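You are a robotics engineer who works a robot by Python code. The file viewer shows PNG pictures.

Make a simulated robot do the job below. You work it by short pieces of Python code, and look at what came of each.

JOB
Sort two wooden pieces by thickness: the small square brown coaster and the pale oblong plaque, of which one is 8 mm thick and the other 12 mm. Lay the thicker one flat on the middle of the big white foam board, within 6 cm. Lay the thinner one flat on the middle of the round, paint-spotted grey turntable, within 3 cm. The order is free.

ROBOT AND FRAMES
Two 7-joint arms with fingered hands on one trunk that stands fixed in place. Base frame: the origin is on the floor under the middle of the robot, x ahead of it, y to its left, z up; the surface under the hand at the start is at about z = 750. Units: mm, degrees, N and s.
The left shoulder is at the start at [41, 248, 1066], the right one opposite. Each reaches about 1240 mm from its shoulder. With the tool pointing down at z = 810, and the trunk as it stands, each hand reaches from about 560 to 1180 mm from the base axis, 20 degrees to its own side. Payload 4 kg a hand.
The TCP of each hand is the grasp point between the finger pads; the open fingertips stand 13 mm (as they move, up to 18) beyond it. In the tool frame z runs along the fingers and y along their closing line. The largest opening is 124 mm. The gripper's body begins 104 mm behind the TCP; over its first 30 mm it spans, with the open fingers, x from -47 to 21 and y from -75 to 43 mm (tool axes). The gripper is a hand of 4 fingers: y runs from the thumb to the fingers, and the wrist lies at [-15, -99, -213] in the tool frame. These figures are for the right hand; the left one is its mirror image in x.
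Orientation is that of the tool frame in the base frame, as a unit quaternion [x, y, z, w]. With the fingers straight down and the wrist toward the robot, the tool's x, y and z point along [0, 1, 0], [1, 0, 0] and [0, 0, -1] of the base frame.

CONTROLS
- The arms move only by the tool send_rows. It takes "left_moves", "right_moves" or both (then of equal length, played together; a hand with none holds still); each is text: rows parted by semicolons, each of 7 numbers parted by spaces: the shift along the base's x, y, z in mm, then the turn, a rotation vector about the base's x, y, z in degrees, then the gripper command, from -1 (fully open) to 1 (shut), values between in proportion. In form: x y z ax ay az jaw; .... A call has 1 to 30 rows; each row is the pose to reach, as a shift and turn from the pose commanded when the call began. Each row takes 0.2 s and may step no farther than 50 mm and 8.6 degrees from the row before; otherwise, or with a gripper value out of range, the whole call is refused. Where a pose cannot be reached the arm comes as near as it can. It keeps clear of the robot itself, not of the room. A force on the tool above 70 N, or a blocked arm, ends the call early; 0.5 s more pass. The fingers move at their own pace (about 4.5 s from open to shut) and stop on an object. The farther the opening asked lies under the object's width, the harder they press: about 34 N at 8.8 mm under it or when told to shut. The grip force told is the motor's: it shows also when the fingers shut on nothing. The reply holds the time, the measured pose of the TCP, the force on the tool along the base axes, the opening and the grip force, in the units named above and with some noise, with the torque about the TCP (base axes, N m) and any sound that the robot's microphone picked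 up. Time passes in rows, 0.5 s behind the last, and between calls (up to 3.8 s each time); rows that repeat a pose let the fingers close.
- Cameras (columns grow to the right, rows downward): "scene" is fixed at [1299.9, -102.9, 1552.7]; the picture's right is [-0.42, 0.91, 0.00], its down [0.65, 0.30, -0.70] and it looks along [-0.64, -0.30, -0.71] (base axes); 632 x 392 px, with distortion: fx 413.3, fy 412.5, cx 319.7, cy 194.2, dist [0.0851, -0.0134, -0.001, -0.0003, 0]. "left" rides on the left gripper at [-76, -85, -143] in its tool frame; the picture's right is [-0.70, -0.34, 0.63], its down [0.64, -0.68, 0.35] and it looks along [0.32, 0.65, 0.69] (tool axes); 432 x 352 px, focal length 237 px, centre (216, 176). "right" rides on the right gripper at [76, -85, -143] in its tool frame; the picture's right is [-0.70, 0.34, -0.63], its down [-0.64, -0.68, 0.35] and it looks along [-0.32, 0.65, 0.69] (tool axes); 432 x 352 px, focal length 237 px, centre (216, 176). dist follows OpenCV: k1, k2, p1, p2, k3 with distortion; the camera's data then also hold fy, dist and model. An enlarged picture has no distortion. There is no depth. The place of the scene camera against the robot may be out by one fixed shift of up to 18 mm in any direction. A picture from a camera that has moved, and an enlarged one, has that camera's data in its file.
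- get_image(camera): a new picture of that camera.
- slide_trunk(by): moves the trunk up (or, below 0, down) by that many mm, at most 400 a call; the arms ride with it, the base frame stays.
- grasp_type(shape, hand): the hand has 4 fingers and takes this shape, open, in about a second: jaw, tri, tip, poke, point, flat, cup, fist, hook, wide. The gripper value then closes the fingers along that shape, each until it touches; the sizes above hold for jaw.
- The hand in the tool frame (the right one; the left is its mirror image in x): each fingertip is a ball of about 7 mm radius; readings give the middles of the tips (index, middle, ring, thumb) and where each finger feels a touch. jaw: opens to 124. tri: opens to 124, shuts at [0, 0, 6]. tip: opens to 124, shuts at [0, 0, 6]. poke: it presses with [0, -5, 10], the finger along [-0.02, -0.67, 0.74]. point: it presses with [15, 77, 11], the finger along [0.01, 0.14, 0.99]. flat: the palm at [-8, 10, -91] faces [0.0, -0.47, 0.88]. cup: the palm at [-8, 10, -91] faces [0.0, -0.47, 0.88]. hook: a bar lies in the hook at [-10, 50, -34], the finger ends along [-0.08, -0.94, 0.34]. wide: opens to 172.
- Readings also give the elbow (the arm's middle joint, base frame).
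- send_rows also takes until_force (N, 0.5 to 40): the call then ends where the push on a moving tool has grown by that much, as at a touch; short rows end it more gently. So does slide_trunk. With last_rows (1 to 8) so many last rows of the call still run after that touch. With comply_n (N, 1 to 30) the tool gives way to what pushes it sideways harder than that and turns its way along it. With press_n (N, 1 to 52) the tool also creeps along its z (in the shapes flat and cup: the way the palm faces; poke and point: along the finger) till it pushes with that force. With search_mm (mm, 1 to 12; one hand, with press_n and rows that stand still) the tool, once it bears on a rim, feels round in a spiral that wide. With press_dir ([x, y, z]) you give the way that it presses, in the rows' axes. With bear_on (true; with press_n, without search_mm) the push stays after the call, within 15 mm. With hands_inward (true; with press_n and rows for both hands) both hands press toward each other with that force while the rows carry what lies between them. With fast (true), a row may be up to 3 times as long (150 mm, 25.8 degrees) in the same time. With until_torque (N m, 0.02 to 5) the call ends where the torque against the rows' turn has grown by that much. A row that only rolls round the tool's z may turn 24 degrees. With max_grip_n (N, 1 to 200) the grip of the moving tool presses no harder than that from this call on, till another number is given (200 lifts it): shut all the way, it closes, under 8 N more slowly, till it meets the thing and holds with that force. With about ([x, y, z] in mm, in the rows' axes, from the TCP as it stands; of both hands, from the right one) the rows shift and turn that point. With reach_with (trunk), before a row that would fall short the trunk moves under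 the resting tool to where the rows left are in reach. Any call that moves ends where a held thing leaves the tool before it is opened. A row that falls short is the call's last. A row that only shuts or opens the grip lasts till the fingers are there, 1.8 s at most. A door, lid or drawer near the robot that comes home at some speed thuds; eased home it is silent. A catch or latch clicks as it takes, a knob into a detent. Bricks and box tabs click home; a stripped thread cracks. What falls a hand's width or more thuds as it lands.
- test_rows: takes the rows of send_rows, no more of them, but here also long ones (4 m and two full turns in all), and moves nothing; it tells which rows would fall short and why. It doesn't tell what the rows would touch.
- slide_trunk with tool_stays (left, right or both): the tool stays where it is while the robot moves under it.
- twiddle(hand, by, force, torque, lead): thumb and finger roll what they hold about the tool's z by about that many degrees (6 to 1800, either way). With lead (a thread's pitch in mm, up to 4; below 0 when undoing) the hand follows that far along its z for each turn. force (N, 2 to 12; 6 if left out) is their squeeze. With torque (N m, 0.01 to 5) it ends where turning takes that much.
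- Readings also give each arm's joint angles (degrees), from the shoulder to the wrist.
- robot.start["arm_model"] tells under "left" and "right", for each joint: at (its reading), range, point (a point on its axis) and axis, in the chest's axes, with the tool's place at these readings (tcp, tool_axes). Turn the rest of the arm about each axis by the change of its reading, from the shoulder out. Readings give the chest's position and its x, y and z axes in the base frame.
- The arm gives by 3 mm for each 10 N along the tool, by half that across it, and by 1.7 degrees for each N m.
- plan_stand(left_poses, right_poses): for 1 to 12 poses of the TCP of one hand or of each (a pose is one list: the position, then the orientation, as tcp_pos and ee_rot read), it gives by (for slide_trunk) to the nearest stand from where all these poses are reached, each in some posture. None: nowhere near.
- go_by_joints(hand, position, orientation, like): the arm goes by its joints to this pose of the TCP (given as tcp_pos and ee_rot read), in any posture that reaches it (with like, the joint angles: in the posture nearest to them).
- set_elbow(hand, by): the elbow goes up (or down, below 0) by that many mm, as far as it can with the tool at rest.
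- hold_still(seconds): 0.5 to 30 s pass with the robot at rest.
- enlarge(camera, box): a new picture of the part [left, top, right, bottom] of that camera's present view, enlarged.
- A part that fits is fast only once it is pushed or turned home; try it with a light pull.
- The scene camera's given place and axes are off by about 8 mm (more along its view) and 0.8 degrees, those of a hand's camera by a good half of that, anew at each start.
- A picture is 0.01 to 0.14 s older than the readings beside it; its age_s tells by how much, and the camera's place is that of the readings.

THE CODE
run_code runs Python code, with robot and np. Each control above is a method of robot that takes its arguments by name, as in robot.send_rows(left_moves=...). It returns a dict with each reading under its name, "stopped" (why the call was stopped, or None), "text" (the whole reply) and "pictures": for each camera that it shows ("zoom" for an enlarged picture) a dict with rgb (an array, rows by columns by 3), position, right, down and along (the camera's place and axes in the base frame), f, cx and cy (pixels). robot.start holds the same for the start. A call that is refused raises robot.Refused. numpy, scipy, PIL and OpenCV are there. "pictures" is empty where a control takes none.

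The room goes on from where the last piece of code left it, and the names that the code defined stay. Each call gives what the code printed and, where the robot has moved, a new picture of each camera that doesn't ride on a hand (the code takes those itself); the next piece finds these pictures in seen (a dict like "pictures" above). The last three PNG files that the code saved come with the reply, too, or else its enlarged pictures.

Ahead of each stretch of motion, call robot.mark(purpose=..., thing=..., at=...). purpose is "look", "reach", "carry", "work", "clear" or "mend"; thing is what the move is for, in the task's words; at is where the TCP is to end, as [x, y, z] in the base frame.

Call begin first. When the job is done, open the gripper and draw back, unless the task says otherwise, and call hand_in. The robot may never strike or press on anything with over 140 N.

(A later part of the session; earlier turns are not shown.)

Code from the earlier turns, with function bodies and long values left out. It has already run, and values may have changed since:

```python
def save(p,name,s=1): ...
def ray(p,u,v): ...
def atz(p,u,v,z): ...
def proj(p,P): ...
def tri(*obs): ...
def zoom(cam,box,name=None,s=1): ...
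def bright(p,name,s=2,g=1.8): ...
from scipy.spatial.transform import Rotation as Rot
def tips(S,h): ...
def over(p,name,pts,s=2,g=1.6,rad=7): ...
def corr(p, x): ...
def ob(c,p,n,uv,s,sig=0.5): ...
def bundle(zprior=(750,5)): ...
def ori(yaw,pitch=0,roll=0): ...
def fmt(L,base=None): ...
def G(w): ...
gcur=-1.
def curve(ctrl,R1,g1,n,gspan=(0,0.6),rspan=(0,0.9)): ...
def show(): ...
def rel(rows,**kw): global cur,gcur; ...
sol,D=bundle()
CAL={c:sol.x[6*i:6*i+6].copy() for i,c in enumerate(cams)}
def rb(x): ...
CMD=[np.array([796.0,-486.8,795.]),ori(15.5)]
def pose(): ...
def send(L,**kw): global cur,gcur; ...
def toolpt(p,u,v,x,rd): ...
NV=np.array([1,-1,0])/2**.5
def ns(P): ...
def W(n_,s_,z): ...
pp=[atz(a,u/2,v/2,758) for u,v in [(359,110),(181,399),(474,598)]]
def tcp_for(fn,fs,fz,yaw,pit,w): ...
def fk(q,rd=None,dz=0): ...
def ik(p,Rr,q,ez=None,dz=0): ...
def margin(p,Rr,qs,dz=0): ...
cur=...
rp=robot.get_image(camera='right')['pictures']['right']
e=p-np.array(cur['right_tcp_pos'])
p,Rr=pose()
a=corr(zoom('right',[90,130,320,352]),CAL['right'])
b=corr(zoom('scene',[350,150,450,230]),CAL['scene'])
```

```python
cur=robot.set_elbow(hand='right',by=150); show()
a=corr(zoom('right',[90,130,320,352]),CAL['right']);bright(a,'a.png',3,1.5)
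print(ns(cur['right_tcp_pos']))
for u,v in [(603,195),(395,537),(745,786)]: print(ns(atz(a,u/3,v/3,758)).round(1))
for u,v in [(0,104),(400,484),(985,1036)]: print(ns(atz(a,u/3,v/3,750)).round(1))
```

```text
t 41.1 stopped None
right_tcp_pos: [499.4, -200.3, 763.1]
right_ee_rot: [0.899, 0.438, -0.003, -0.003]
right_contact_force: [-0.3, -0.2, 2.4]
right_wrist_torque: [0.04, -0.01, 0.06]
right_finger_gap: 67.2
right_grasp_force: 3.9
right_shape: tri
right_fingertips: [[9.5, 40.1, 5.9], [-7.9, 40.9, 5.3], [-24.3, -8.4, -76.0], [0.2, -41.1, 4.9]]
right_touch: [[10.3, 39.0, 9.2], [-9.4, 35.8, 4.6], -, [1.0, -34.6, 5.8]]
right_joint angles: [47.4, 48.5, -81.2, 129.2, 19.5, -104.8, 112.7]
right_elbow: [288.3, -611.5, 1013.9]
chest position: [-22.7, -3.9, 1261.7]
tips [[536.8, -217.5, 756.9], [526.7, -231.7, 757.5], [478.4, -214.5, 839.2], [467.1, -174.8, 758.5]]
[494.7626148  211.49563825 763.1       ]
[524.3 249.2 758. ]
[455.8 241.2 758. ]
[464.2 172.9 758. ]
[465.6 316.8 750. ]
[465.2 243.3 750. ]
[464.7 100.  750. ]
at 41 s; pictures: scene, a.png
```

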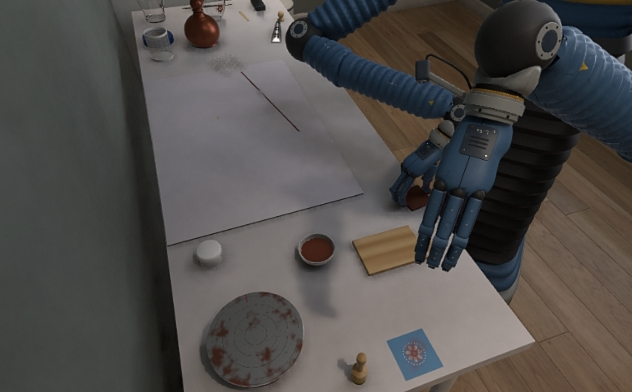

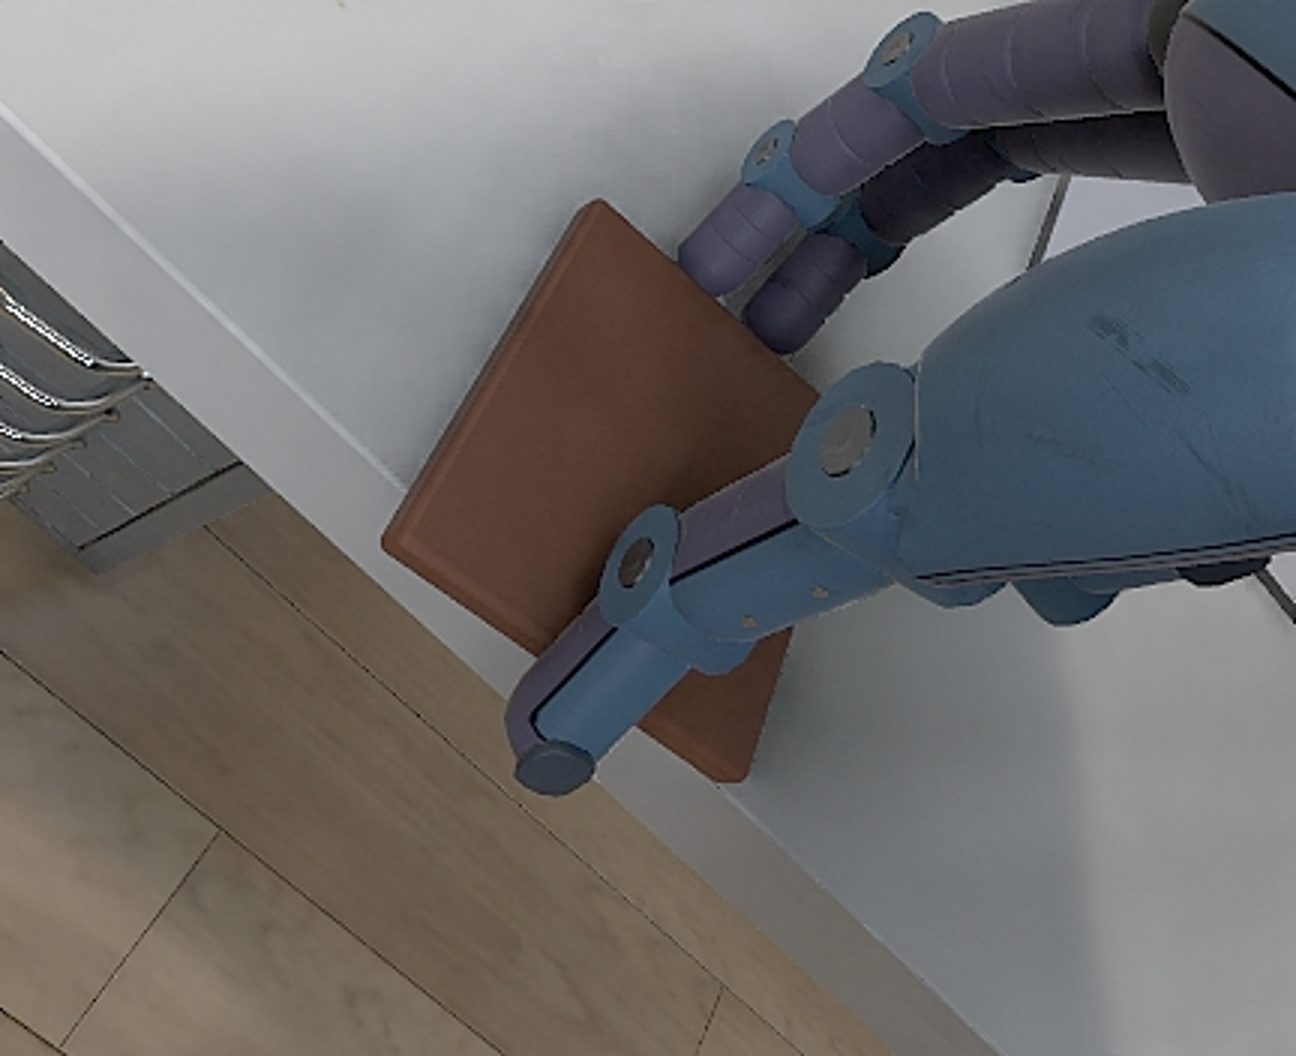

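```python
CMD[0]=np.array(cur['right_tcp_pos'],float)
yaw=-38; d=np.array([np.cos(np.radians(yaw+45)),np.sin(np.radians(yaw+45))]); c=np.array([494.3,211.0])
pt,Rt=tcp_for(*(c+44.5*d),761,yaw,-19.5,94)
robot.mark(purpose='reach',thing='small square brown coaster',at=pt.round().tolist())
p,Rr=pose(); gcur=G(94)
L=[(p+[0,0,1],Rr,gcur)]+[(q+[0,0,1.5*(1-(i+1)/8)],R_,g_) for i,(q,R_,g_) in enumerate(curve([pt],Rt,gcur,8,rspan=(0,1)))]
t=robot.test_rows(right_moves=fmt(L))['text'];print(t)
if t.startswith('every'):
    send(L)
a=corr(zoom('right',[90,130,320,352]),CAL['right']);bright(a,'a.png',3,1.5)
b=corr(zoom('scene',[375,165,445,220]),CAL['scene']);bright(b,'b.png')
print([ns(t).round(1) for t in tips(cur,'right')])
```

```text
every row is in reach
right fingertips at the last pose, as now bent (base frame): [[530.0, -212.0, 756.0], [519.0, -226.0, 756.0], [452.0, -194.0, 816.0], [463.0, -172.0, 729.0]]
t 43.5 stopped None
right_tcp_pos: [491.6, -194.0, 747.8]
right_ee_rot: [0.886, 0.433, 0.07, 0.149]
right_contact_force: [0.0, 0.3, -0.6]
right_wrist_torque: [0.0, 0.02, 0.01]
right_finger_gap: 95.9
right_grasp_force: 0.1
right_shape: tri
right_fingertips: [[7.9, 54.0, 5.5], [-8.0, 53.9, 5.0], [-23.6, -10.3, -66.6], [-0.3, -55.0, 4.4]]
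right_joint angles: [41.9, 43.3, -86.3, 128.5, -7.1, -115.6, 110.9]
right_elbow: [280.6, -578.8, 960.9]
right joints allow a turn about the tool's z of: [0.0, -330.0]
chest position: [-21.3, -4.2, 1260.8]
tips [[538.2, -220.2, 760.1], [528.2, -232.6, 760.6], [452.5, -193.1, 807.6], [451.5, -163.2, 725.8]]
cmd [ 492.3 -195.3  747.9] rot err [0.11 0.61 0.04]
[array([536.3, 224.8, 760.1]), array([538. , 209. , 760.6]), array([456.5, 183.5, 807.6]), array([434.6, 203.8, 725.8])]
at 44 s; pictures: scene, a.png, b.png
```

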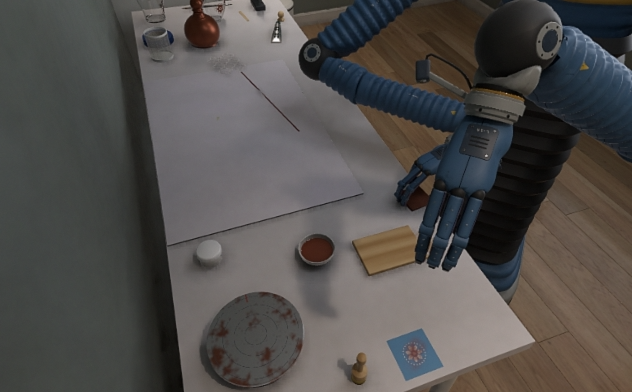

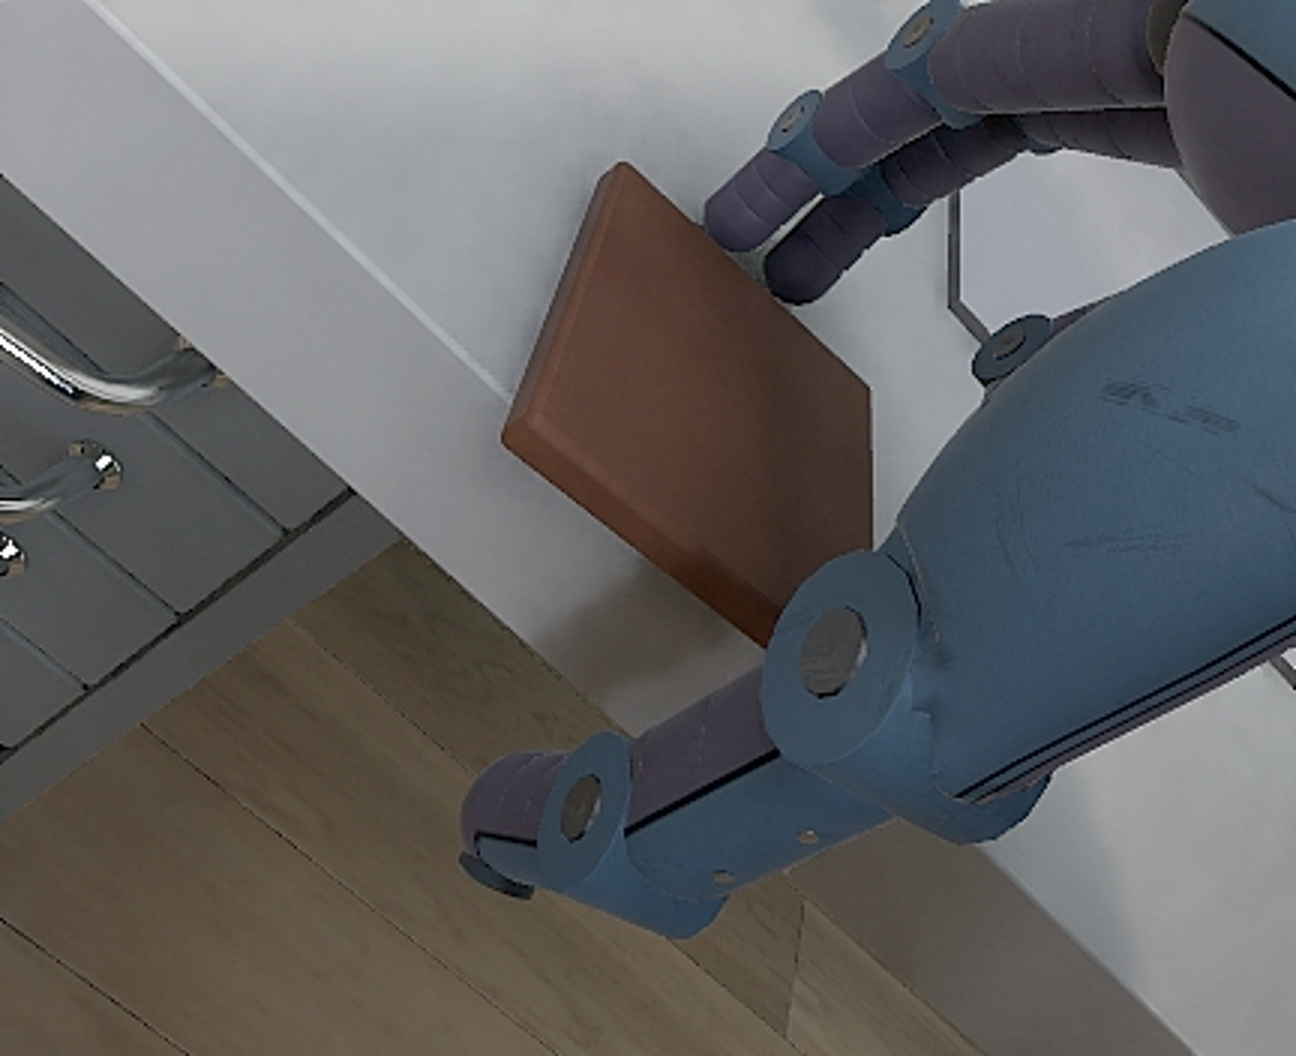

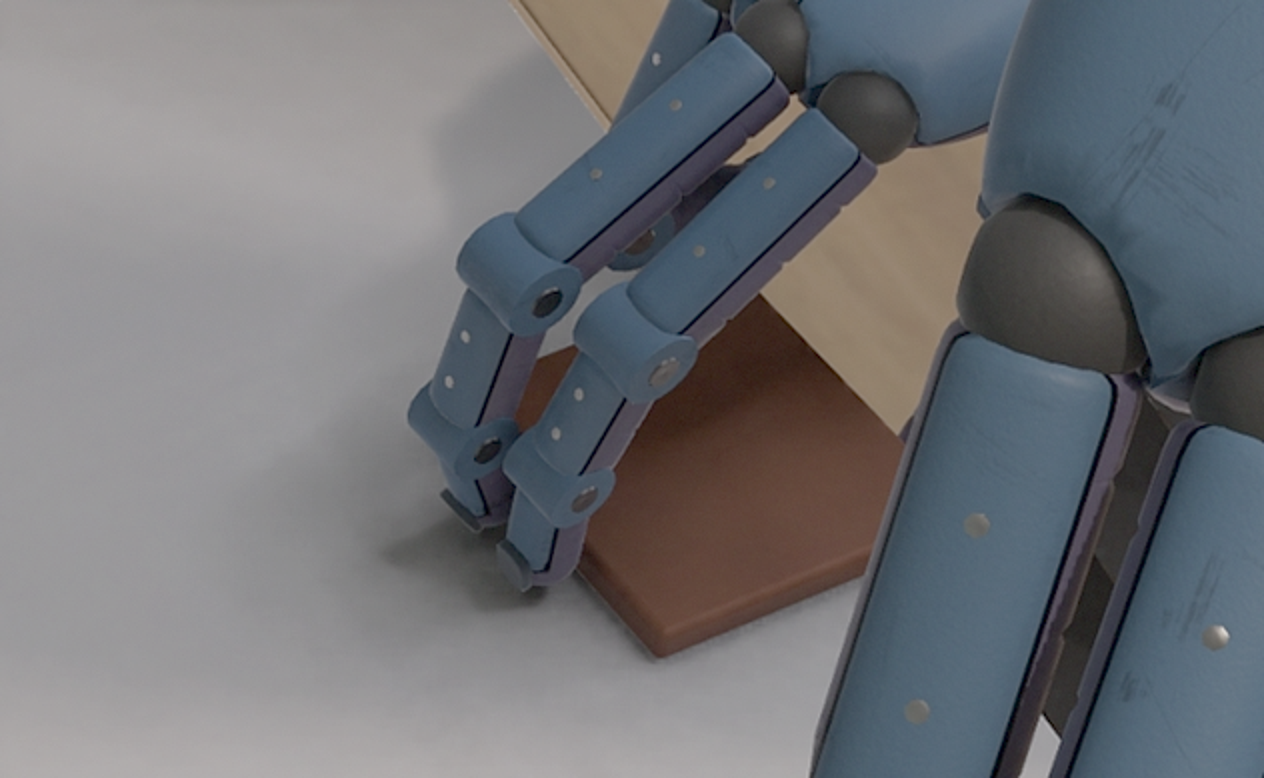

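```python
Rr=Rot.from_quat(cur['right_ee_rot']);p=np.array(cur['right_tcp_pos'])
for nm,(u,v),x in [('IP',(581,807),10),('MCP',(834,650),14.3),('nail',(495,878),-.3),('tip',(490,838),-.3)]:
    q=toolpt(a,u/3,v/3,x,cur); print(nm,q.round(1),ns(p+Rr.apply(q)).round(1))
print((3*proj(a,tips(cur,'right')[3])).round())
for u,v in [(624,159),(529,416),(872,386)]: print(ns(atz(a,u/3,v/3,758)).round(1))
```

```text
IP [ 10.  -58.5 -26.9] [420.  212.5 754.2]
MCP [ 14.3 -46.2 -64.3] [419.  216.9 793.6]
nail [ -0.3 -62.8   3.1] [426.9 202.9 724.5]
tip [ -0.3 -58.2   8.7] [433.  203.6 720.7]
[517. 814.]
[522.  248.6 758. ]
[455.1 240.5 758. ]
[530.9 181.5 758. ]
at 44 s; pictures: none, as the robot has not moved
```

```python
p,Rr=pose()
send([(p+[0,0,-0.5],Rr,G(72))]+[(p+[0,0,-1],Rr,G(72))]*5,max_grip_n=8)
a0=corr(zoom('right',[90,130,320,352]),CAL['right']);bright(a0,'a.png',3,1.5)
b=corr(zoom('scene',[375,165,445,220]),CAL['scene']);bright(b,'b.png')
print([ns(t).round(1) for t in tips(cur,'right')])
def touches():
    Rr=Rot.from_quat(cur['right_ee_rot']);p=np.array(cur['right_tcp_pos'])
    for t in (cur.get('right_touch') if cur.get('right_touch') is not None else []):
        try: print('touch',ns(p+Rr.apply(np.array(t,float))).round(1))
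        except Exception: print('-')
touches()
```

```text
t 45.9 stopped None
right_tcp_pos: [491.8, -195.0, 747.0]
right_ee_rot: [0.886, 0.432, 0.072, 0.15]
right_contact_force: [-0.4, -0.3, 3.1]
right_mean force: [0.23, -0.45, 1.63]
right_wrist_torque: [-0.05, -0.05, -0.01]
right_finger_gap: 81.7
right_grasp_force: 7.6
right_shape: tri
right_fingertips: [[8.4, 45.0, 5.3], [-8.4, 45.0, 3.9], [-24.5, -6.7, -79.0], [0.6, -48.7, 5.1]]
right_touch: [[8.7, 41.1, 5.4], [-7.8, 41.1, 6.2], -, [3.2, -27.9, -15.0]]
right_joint angles: [41.9, 43.2, -86.5, 128.5, -7.4, -115.8, 111.0]
right_elbow: [280.6, -578.8, 960.9]
right joints allow a turn about the tool's z of: [0.0, -330.0]
chest position: [-21.5, -4.2, 1260.8]
tips [[531.8, -215.6, 756.7], [521.1, -228.6, 758.1], [451.4, -194.3, 819.5], [457.2, -167.2, 726.2]]
cmd [ 492.3 -195.3  746.9] rot err [ 0.12  0.34 -0.03]
[array([528.5, 223.6, 756.7]), array([530.1, 206.9, 758.1]), array([456.6, 181.8, 819.5]), array([441.6, 205. , 726.2])]
touch [524.9 223.4 755.4]
touch [527.1 207.1 754.6]
-
touch [454.2 209.3 752. ]
at 46 s; pictures: scene, a.png, b.png
```

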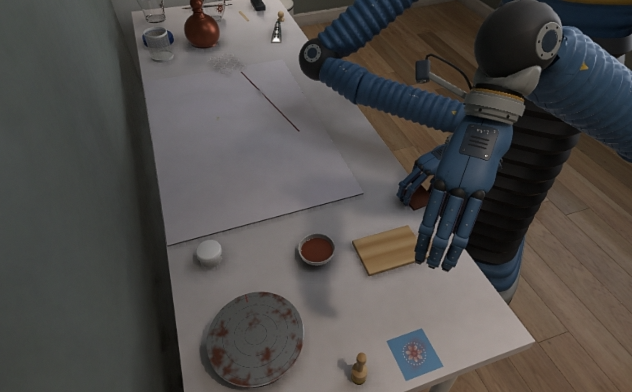

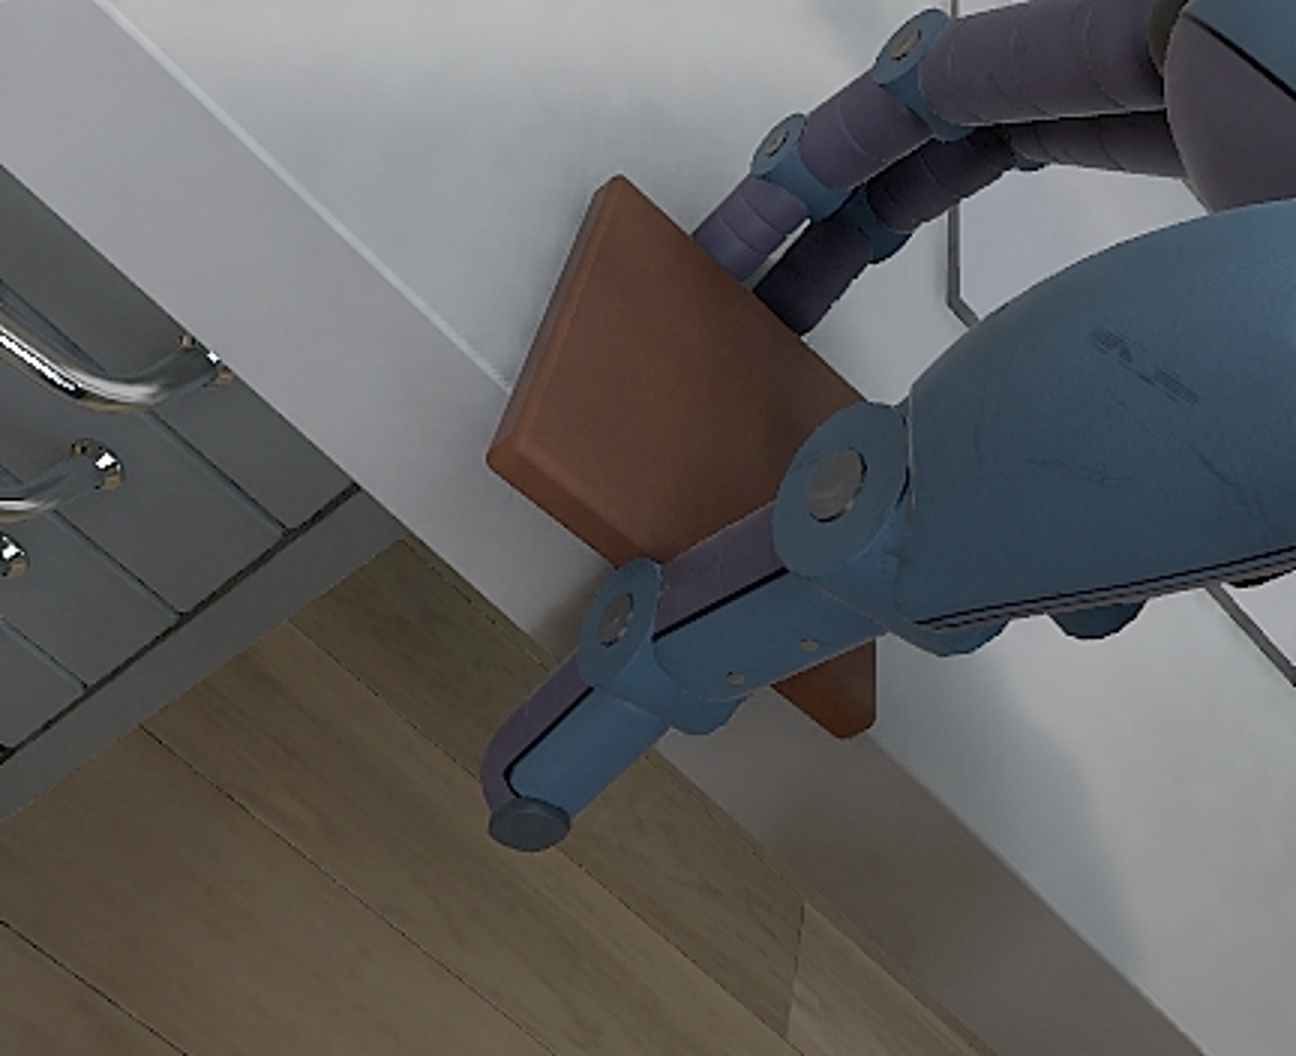

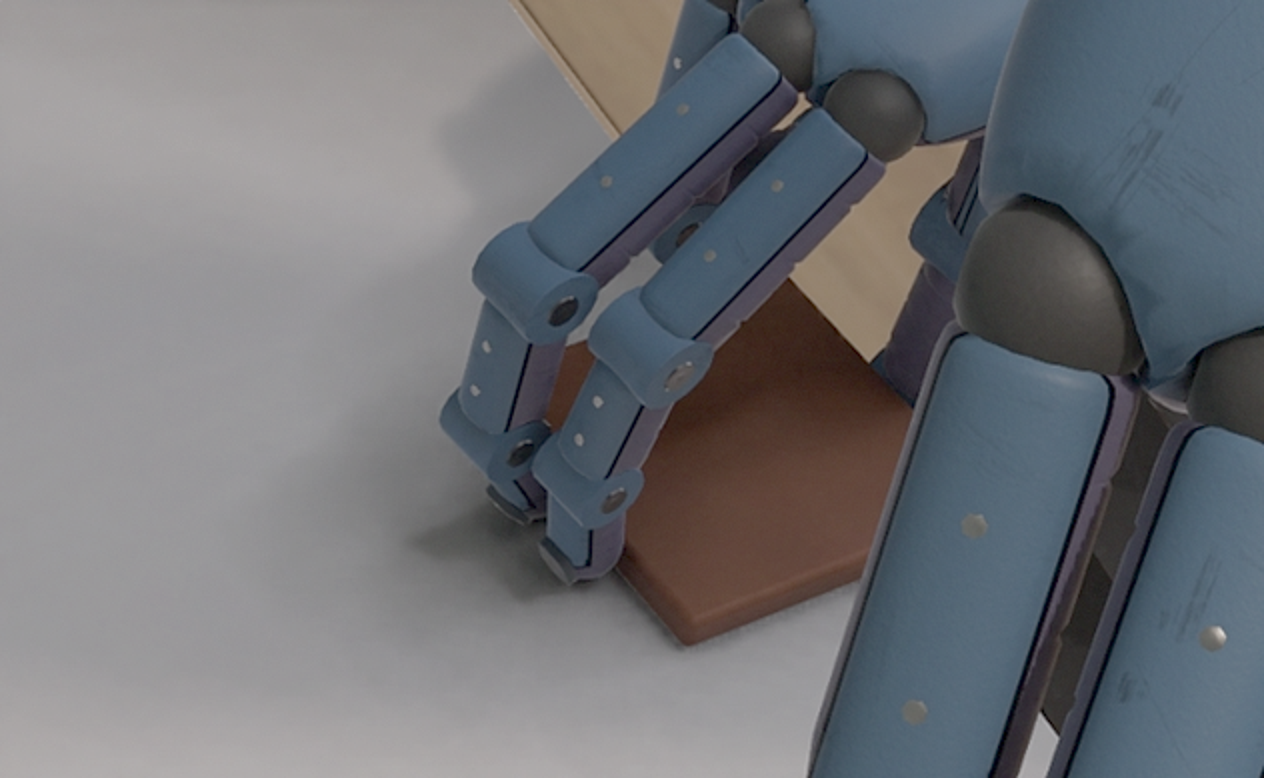

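```python
robot.mark(purpose='carry',thing='small square brown coaster',at=[1012,-365,817])
p,Rr=pose()
send(curve([p+[0,0,9]+2*NV],Rr,gcur,4))
a=corr(zoom('right',[90,130,320,352]),CAL['right']);bright(a,'a.png',3,1.5)
b=corr(zoom('scene',[375,165,445,220]),CAL['scene']);bright(b,'b.png')
touches()
```

```text
t 47.7 stopped None
right_tcp_pos: [493.2, -195.1, 756.0]
right_ee_rot: [0.886, 0.433, 0.072, 0.148]
right_contact_force: [-0.3, 0.4, -0.3]
right_wrist_torque: [-0.01, -0.02, -0.01]
right_finger_gap: 81.5
right_grasp_force: 8.5
right_shape: tri
right_fingertips: [[9.7, 44.8, 5.2], [-8.7, 44.4, 5.4], [-23.7, -6.2, -79.9], [-1.2, -48.9, 5.0]]
right_touch: [[8.9, 39.5, 3.7], [-9.0, 40.1, 3.5], -, [2.4, -27.9, -15.7]]
right_joint angles: [39.5, 43.3, -82.7, 129.2, -8.6, -115.8, 108.0]
right_elbow: [268.9, -577.4, 951.4]
right joints allow a turn about the tool's z of: [0.0, -330.0]
chest position: [-21.9, -3.7, 1260.5]
tips [[533.9, -214.5, 765.6], [522.4, -228.8, 765.3], [453.6, -194.2, 829.6], [457.2, -168.6, 735.4]]
cmd [ 493.7 -196.7  755.9] rot err [0.31 0.45 0.09]
touch [523.9 224.4 765.3]
touch [526.6 206.7 765.7]
-
touch [455.2 209.3 761.8]
at 48 s; pictures: scene, a.png, b.png
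```

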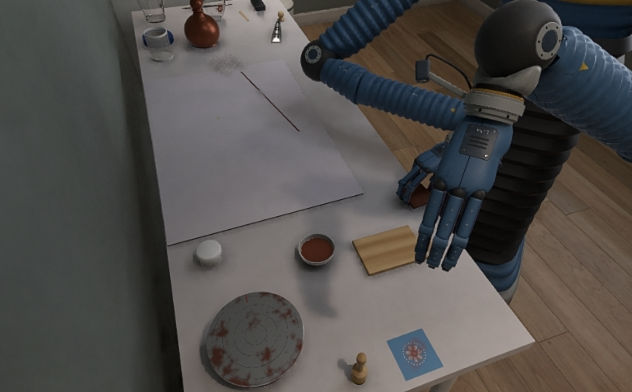

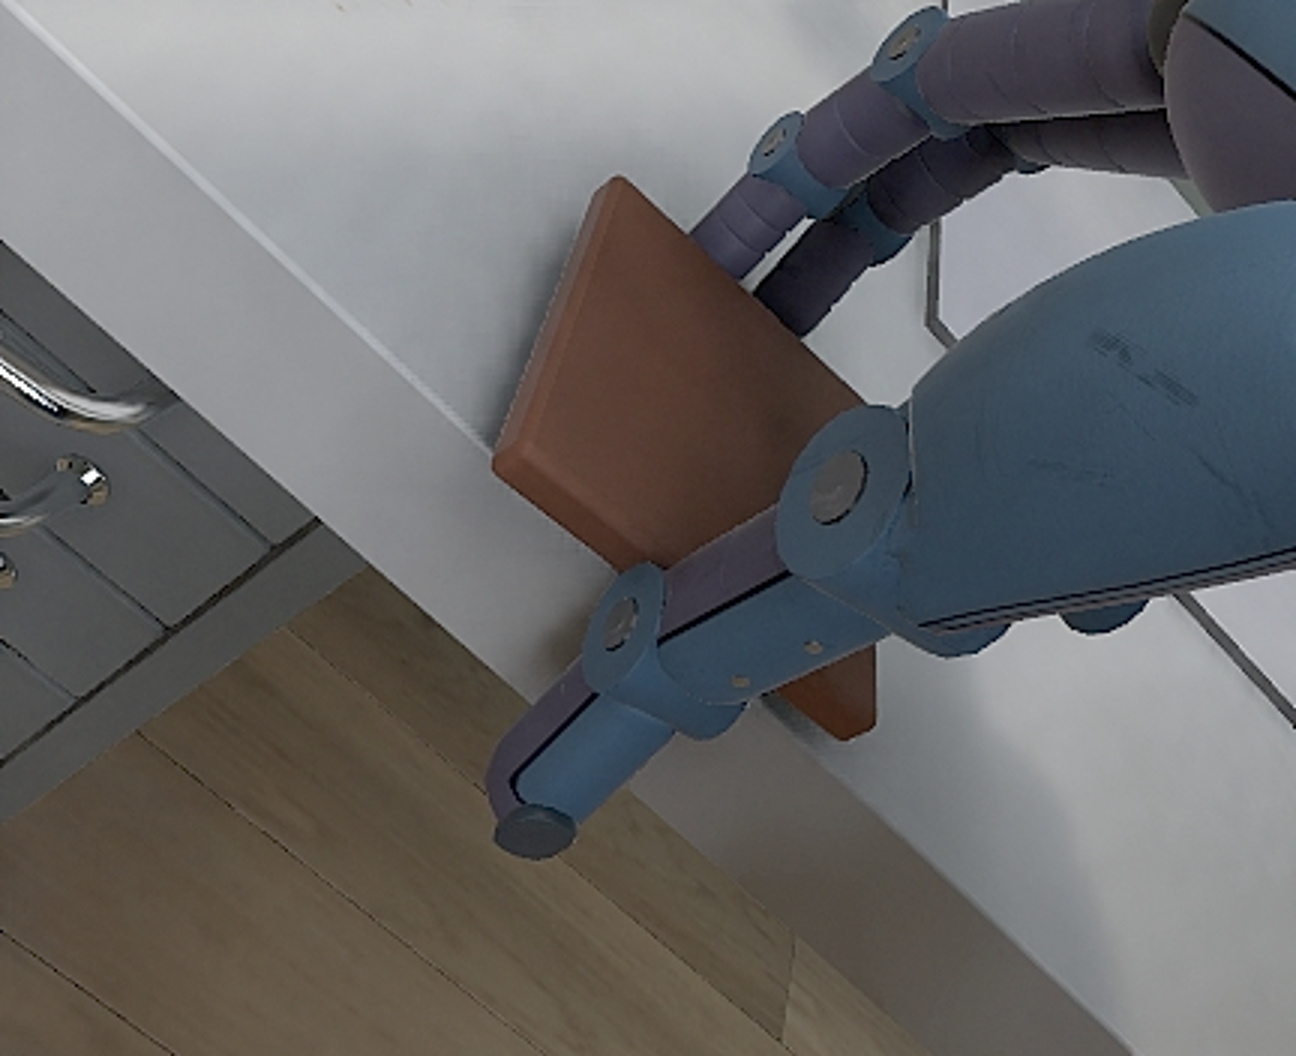

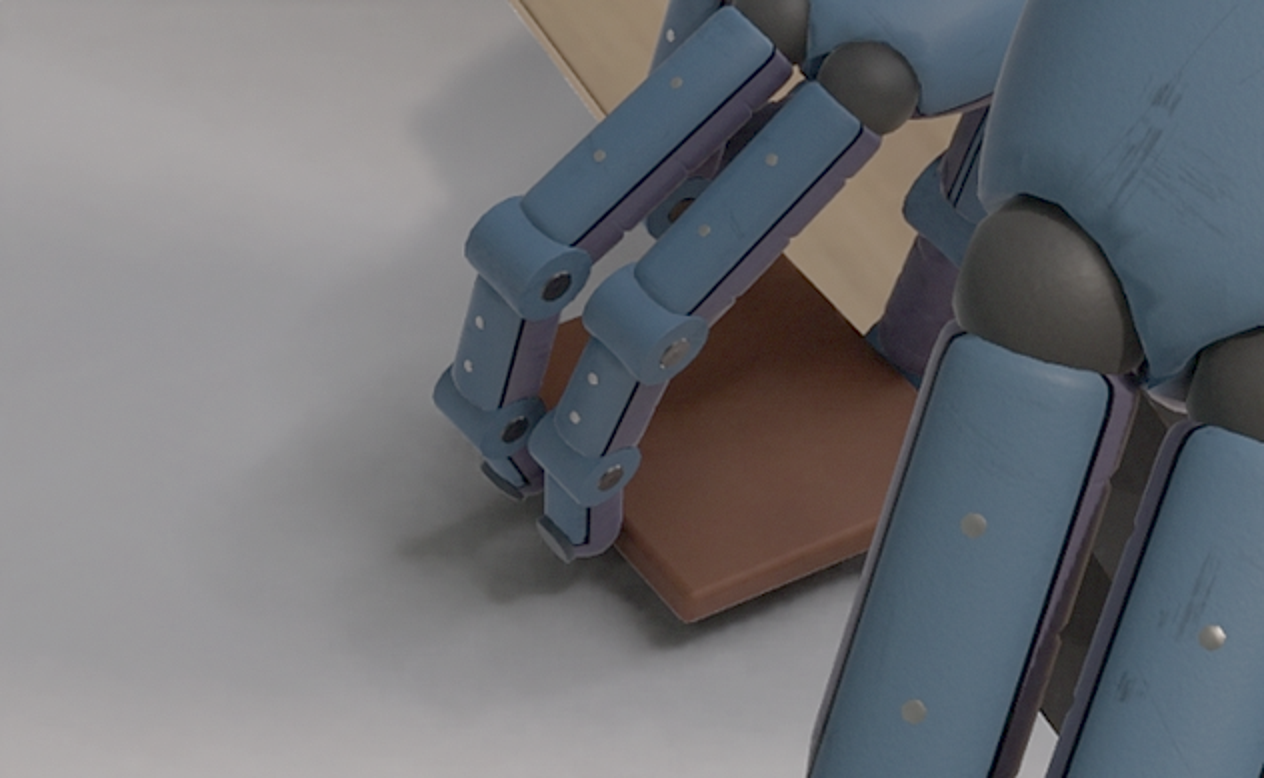

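```python
TT=D['tt0'].copy(); yaw=-30
pt=np.array([TT[0],TT[1],828.])-ori(yaw).apply([0,2.5,0])
p,Rr=pose()
L=curve([p+[0,0,110],[560,-205,860],[860,-260,850],[pt[0]-5,pt[1]+3,885],pt],ori(yaw),gcur,22,rspan=(0,0.55))
for q,R_,g_ in L: print(q.round(0),ns(q+R_.apply([0,-49,5])).round(0),ns(q+R_.apply([0,45,5])).round(0))
t=robot.test_rows(right_moves=fmt(L))['text'];print(t)
if t.startswith('every'):
    send(L)
rp=robot.get_image(camera='right')['pictures']['right']
over(corr(rp,CAL['right']),'a.png',[D['tt%d'%i] for i in range(5)],3,1.4,rad=3)
b=corr(zoom('scene',[190,270,320,392]),CAL['scene']);bright(b,'b.png',2,1.5)
```

```text
[ 494. -197.  759.] [444. 204. 738.] [532. 216. 769.]
[ 494. -197.  768.] [444. 204. 748.] [532. 216. 778.]
[ 496. -197.  784.] [445. 205. 765.] [534. 218. 792.]
[ 503. -198.  803.] [450. 208. 786.] [540. 223. 810.]
[ 521. -201.  822.] [464. 218. 807.] [555. 234. 827.]
[ 548. -206.  836.] [487. 232. 823.] [578. 250. 839.]
[ 581. -213.  844.] [515. 250. 833.] [606. 270. 845.]
[ 618. -222.  850.] [547. 270. 841.] [638. 291. 849.]
[ 658. -232.  854.] [582. 290. 846.] [673. 312. 851.]
[ 700. -243.  856.] [619. 311. 850.] [710. 334. 852.]
[ 742. -255.  858.] [657. 331. 853.] [748. 356. 853.]
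[ 783. -268.  859.] [696. 352. 854.] [787. 376. 854.]
[ 824. -282.  860.] [735. 371. 855.] [825. 395. 855.]
[ 863. -296.  861.] [772. 388. 856.] [863. 413. 856.]
[ 899. -310.  860.] [807. 404. 855.] [898. 428. 855.]
[ 931. -323.  859.] [840. 417. 854.] [931. 441. 854.]
[ 959. -336.  857.] [869. 428. 852.] [960. 452. 852.]
[ 983. -348.  854.] [893. 436. 849.] [984. 460. 849.]
[1000. -357.  848.] [913. 442. 843.] [1004.  466.  843.]
[1011. -364.  839.] [925. 445. 834.] [1016.  469.  834.]
[1015. -366.  831.] [929. 446. 826.] [1020.  470.  826.]
[1015. -367.  828.] [930. 446. 823.] [1021.  470.  823.]
every row is in reach
right fingertips at the last pose, as now bent (base frame): [[1058.0, -380.0, 822.0], [1050.0, -396.0, 822.0], [999.0, -384.0, 907.0], [972.0, -342.0, 822.0]]
t 53.1 stopped None
right_tcp_pos: [1014.2, -366.2, 826.4]
right_ee_rot: [0.865, 0.501, -0.002, 0.0]
right_contact_force: [0.3, 0.8, -0.9]
right_wrist_torque: [0.0, -0.01, 0.02]
right_finger_gap: 80.9
right_grasp_force: 7.7
right_shape: tri
right_fingertips: [[7.8, 43.6, 4.5], [-8.1, 45.2, 5.2], [-23.7, -6.2, -79.9], [-0.1, -49.8, 3.6]]
right_touch: [[9.4, 40.6, 2.7], [-8.3, 39.5, 2.8], -, [1.9, -27.1, -15.4]]
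right_joint angles: [65.7, 27.2, -61.9, 51.9, 32.5, -65.5, 56.7]
right_elbow: [451.5, -458.6, 1076.5]
right joints allow a turn about the tool's z of: [50.0, -80.0]
chest position: [-18.4, -2.9, 1261.8]
tips [[1055.9, -381.1, 821.8], [1049.4, -395.7, 821.1], [997.3, -383.5, 906.4], [970.9, -341.5, 822.9]]
cmd [1015.3 -366.6  828. ] rot err [-0.11  0.2   0.16]
at 53 s; pictures: scene, a.png, b.png
```

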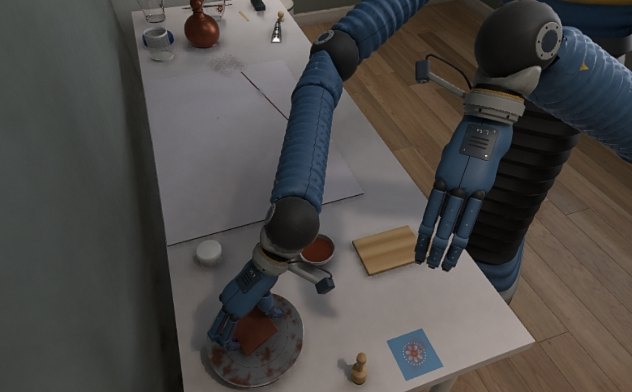

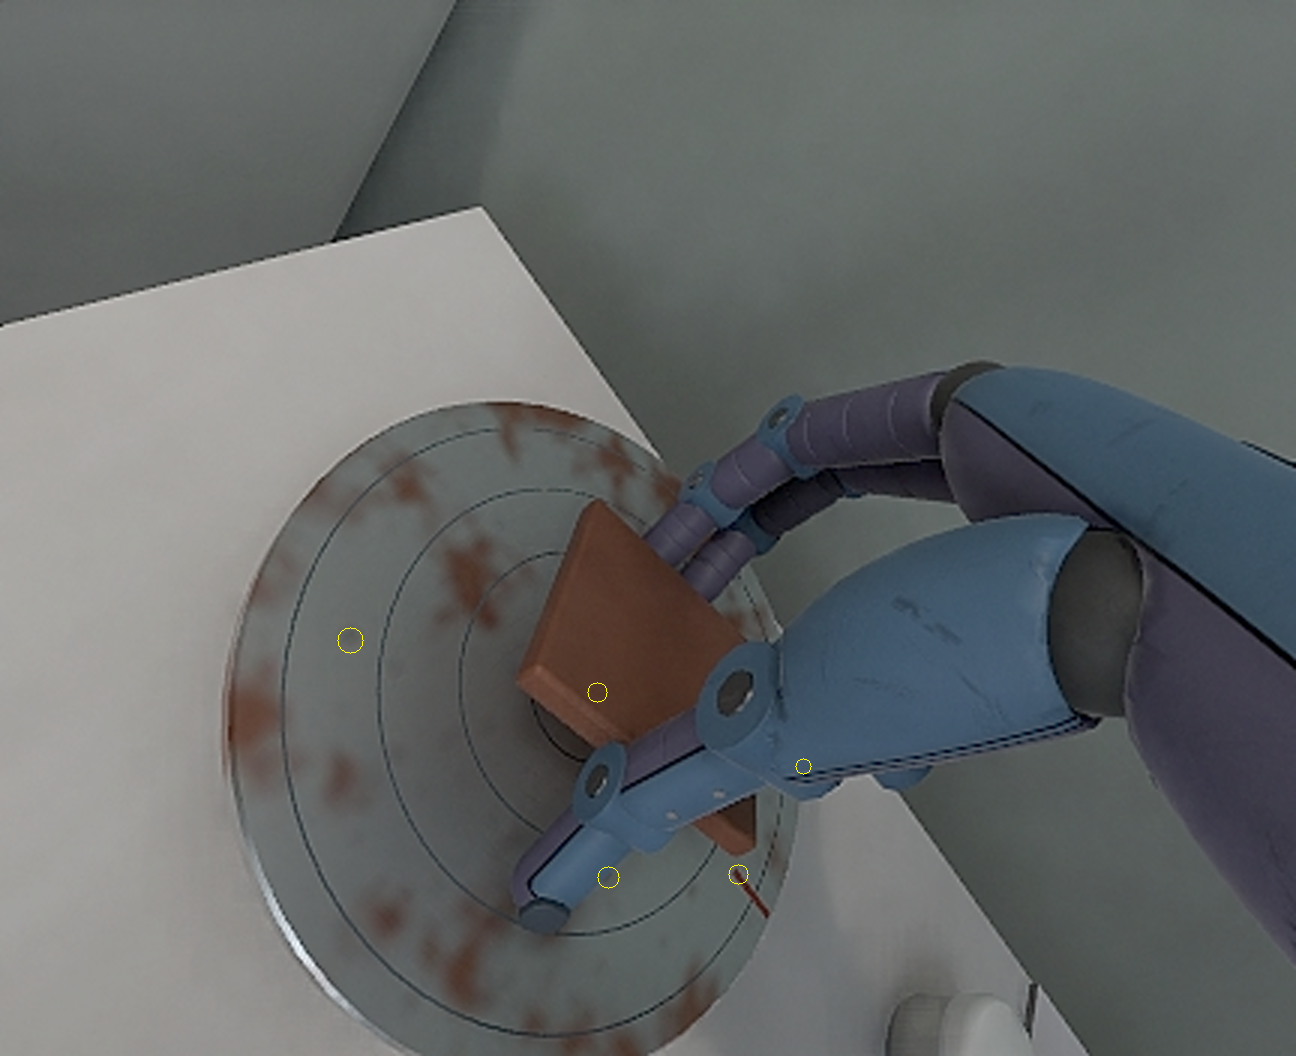

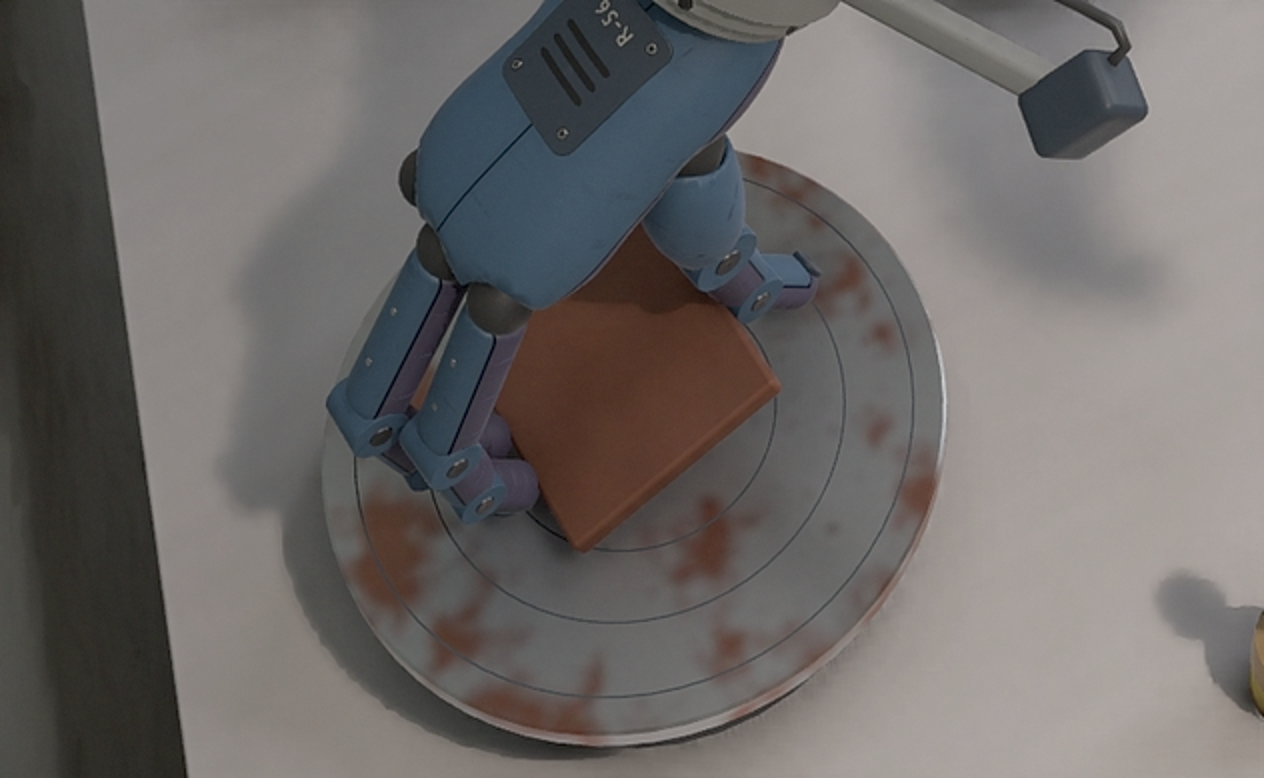

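```python
p,Rr=pose()
send([(p+[0,0,-d],Rr,gcur) for d in [3,6,8,9,10,11,12,13,14,15]],until_force=2.5)
p,Rr=pose()
if cur['stopped'] and p[2]<819:
    robot.mark(purpose='clear',thing='small square brown coaster',at=[1005,-362,860])
    send([(p,Rr,G(84)),(p,Rr,G(88)),(p,Rr,G(88))])
a=corr(zoom('right',[70,120,320,352]),CAL['right']);bright(a,'a.png',2,1.5)
b=corr(zoom('scene',[190,270,320,392]),CAL['scene']);bright(b,'b.png',2,1.5)
```

```text
t 55.4 stopped stopped in row 9 (right hand): the force on the tool changed by as much as was asked; the commanded pose now lies on the row's line, as far along as the tool got
right_tcp_pos: [1016.0, -367.7, 816.4]
right_ee_rot: [0.865, 0.501, -0.001, 0.001]
right_contact_force: [-0.8, 0.4, 0.8]
right_wrist_torque: [-0.02, -0.04, 0.02]
right_finger_gap: 81.6
right_grasp_force: 8.3
right_shape: tri
right_fingertips: [[8.1, 44.7, 4.9], [-8.1, 45.2, 5.2], [-23.7, -6.2, -79.9], [0.0, -48.9, 5.0]]
right_touch: [[9.5, 41.8, 5.6], [-7.9, 40.6, 3.9], -, [3.5, -28.6, -15.2]]
right_joint angles: [65.2, 26.7, -61.8, 50.9, 32.1, -64.5, 56.7]
right_elbow: [449.8, -456.1, 1074.9]
right joints allow a turn about the tool's z of: [50.0, -80.0]
chest position: [-18.7, -2.8, 1261.8]
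stopped in row 9 (right hand): the force on the tool changed by as much as was asked; the commanded pose now lies on the row's line, as far along as the tool got
tips [[1058.8, -382.9, 811.5], [1051.2, -397.2, 811.3], [998.9, -385.0, 896.4], [973.6, -343.4, 811.4]]
cmd [1016.  -367.7  816.4] rot err [0. 0. 0.]
t 57.0 stopped None
right_tcp_pos: [1015.5, -366.4, 816.6]
right_ee_rot: [0.865, 0.501, -0.002, 0.0]
right_contact_force: [0.6, 0.3, 0.1]
right_mean force: [-0.19, -0.14, 1.19]
right_wrist_torque: [-0.01, 0.01, 0.02]
right_finger_gap: 84.6
right_grasp_force: 0.1
right_shape: tri
right_fingertips: [[9.4, 48.0, 4.8], [-8.0, 48.0, 4.7], [-23.7, -6.2, -79.9], [0.0, -48.9, 5.0]]
right_touch: [-, [-12.2, 48.0, 12.7], -, -]
right_joint angles: [65.3, 26.6, -61.8, 50.8, 32.2, -64.6, 56.6]
right_elbow: [452.7, -450.8, 1077.6]
right joints allow a turn about the tool's z of: [50.0, -80.0]
chest position: [-18.5, -2.8, 1261.8]
tips [[1061.8, -382.1, 811.7], [1053.1, -397.2, 811.8], [998.6, -383.7, 896.6], [973.1, -342.1, 811.7]]
cmd [1016.  -367.7  816.4] rot err [ 0.04  0.16 -0.  ]
at 57 s; pictures: scene, a.png, b.png
```

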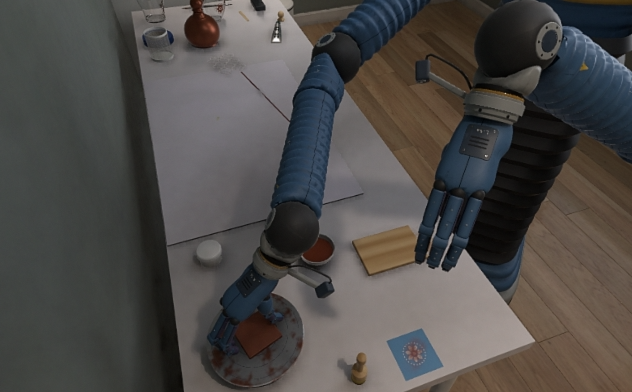

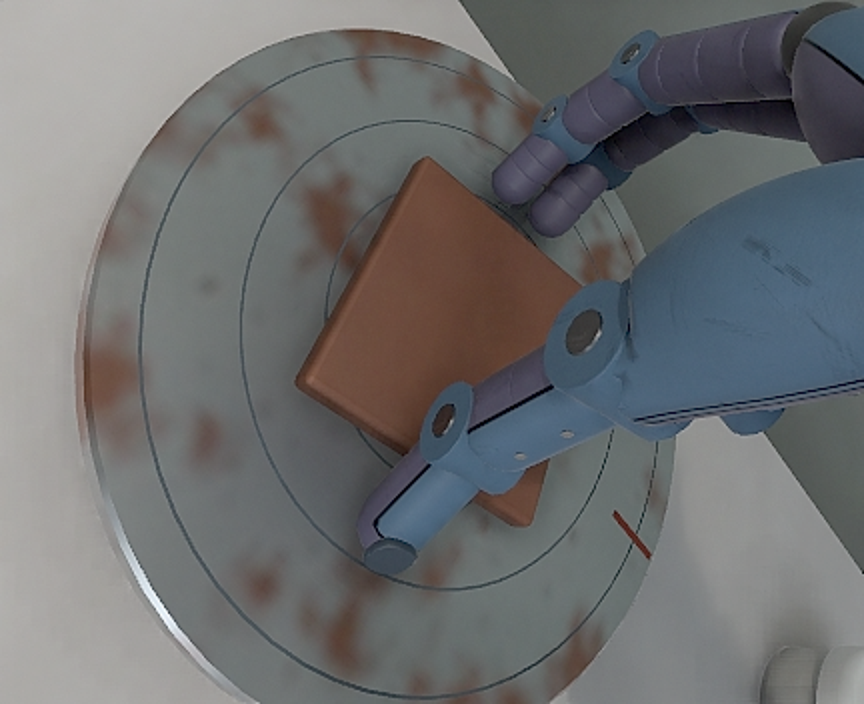

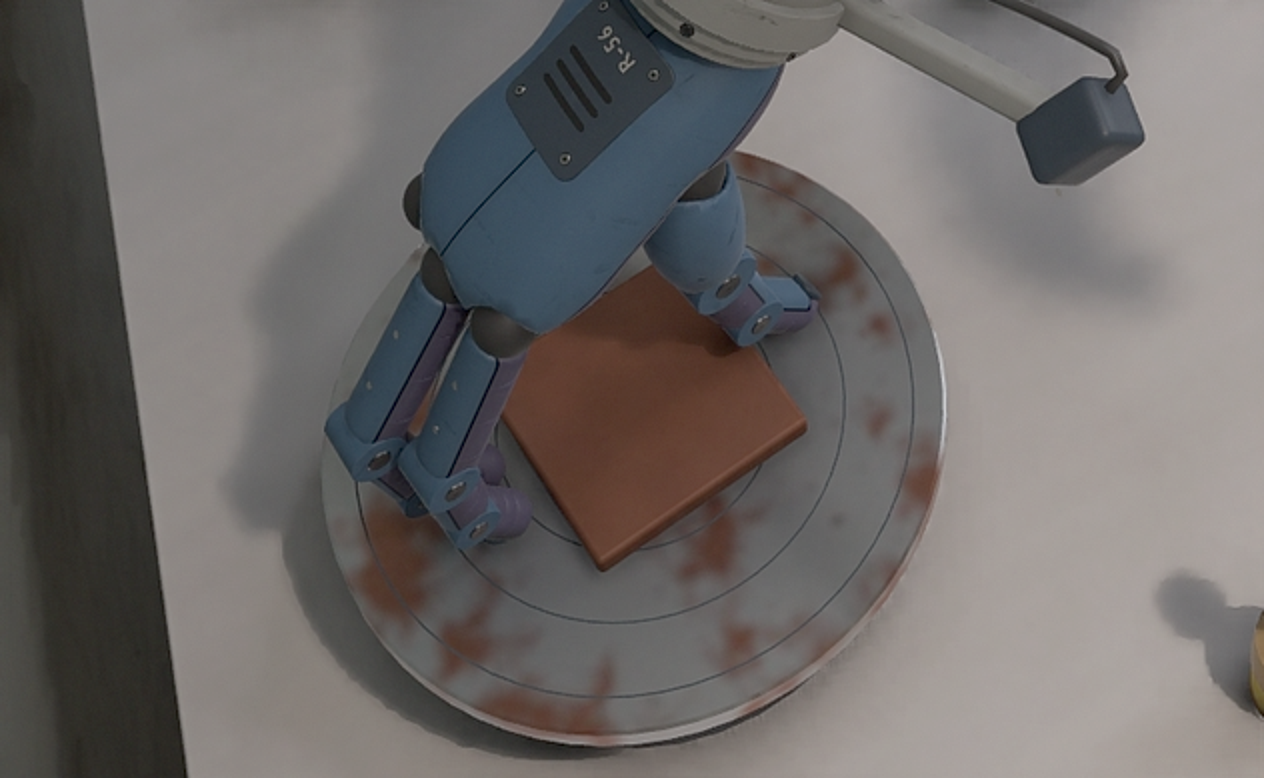

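```python
PL=(D['pl1']+D['pl2'])/2
p,Rr=pose()
L=curve([p+[0,0,75],[900,-300,860],[PL[0],PL[1],870],[PL[0],PL[1],782]],ori(44.2,-0.7),G(118),18,gspan=(0.2,0.6),rspan=(0.1,0.95))
t=robot.test_rows(right_moves=fmt(L))['text'];print(t)
robot.mark(purpose='reach',thing='pale oblong plaque',at=[690,-208,763])
if t.startswith('every'):
    send(L)
rp=robot.get_image(camera='right')['pictures']['right']
over(corr(rp,CAL['right']),'a.png',[D['pl%d'%i] for i in range(3)]+[D['pl1']+D['pl2']-D['pl0']],3,1.4,rad=3)
b=corr(zoom('scene',[190,270,320,392]),CAL['scene']);bright(b,'b.png',2,1.5)
```

```text
every row is in reach
right fingertips at the last pose, as now bent (base frame): [[717.0, -166.0, 777.0], [729.0, -178.0, 777.0], [701.0, -228.0, 862.0], [654.0, -240.0, 776.0]]
t 60.9 stopped None
right_tcp_pos: [688.9, -205.9, 782.9]
right_ee_rot: [0.389, 0.921, 0.005, 0.002]
right_contact_force: [-0.5, -0.7, -0.1]
right_wrist_torque: [0.01, 0.01, 0.01]
right_finger_gap: 113.6
right_grasp_force: 0.0
right_shape: tri
right_fingertips: [[9.0, 66.6, 4.8], [-9.1, 66.4, 5.4], [-23.8, -9.6, -67.1], [0.5, -67.0, 2.0]]
right_joint angles: [50.9, 51.2, -68.5, 105.5, 58.7, -48.8, 8.5]
right_elbow: [291.5, -632.3, 1049.5]
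right joints allow a turn about the tool's z of: [150.0, -180.0]
chest position: [-21.1, -4.0, 1262.2]
tips [[730.4, -153.0, 778.8], [742.9, -166.1, 778.2], [698.1, -230.2, 849.9], [640.5, -252.2, 780.2]]
cmd [ 689.7 -207.9  782. ] rot err [-0.05  0.07  0.  ]
at 61 s; pictures: scene, a.png, b.png
```

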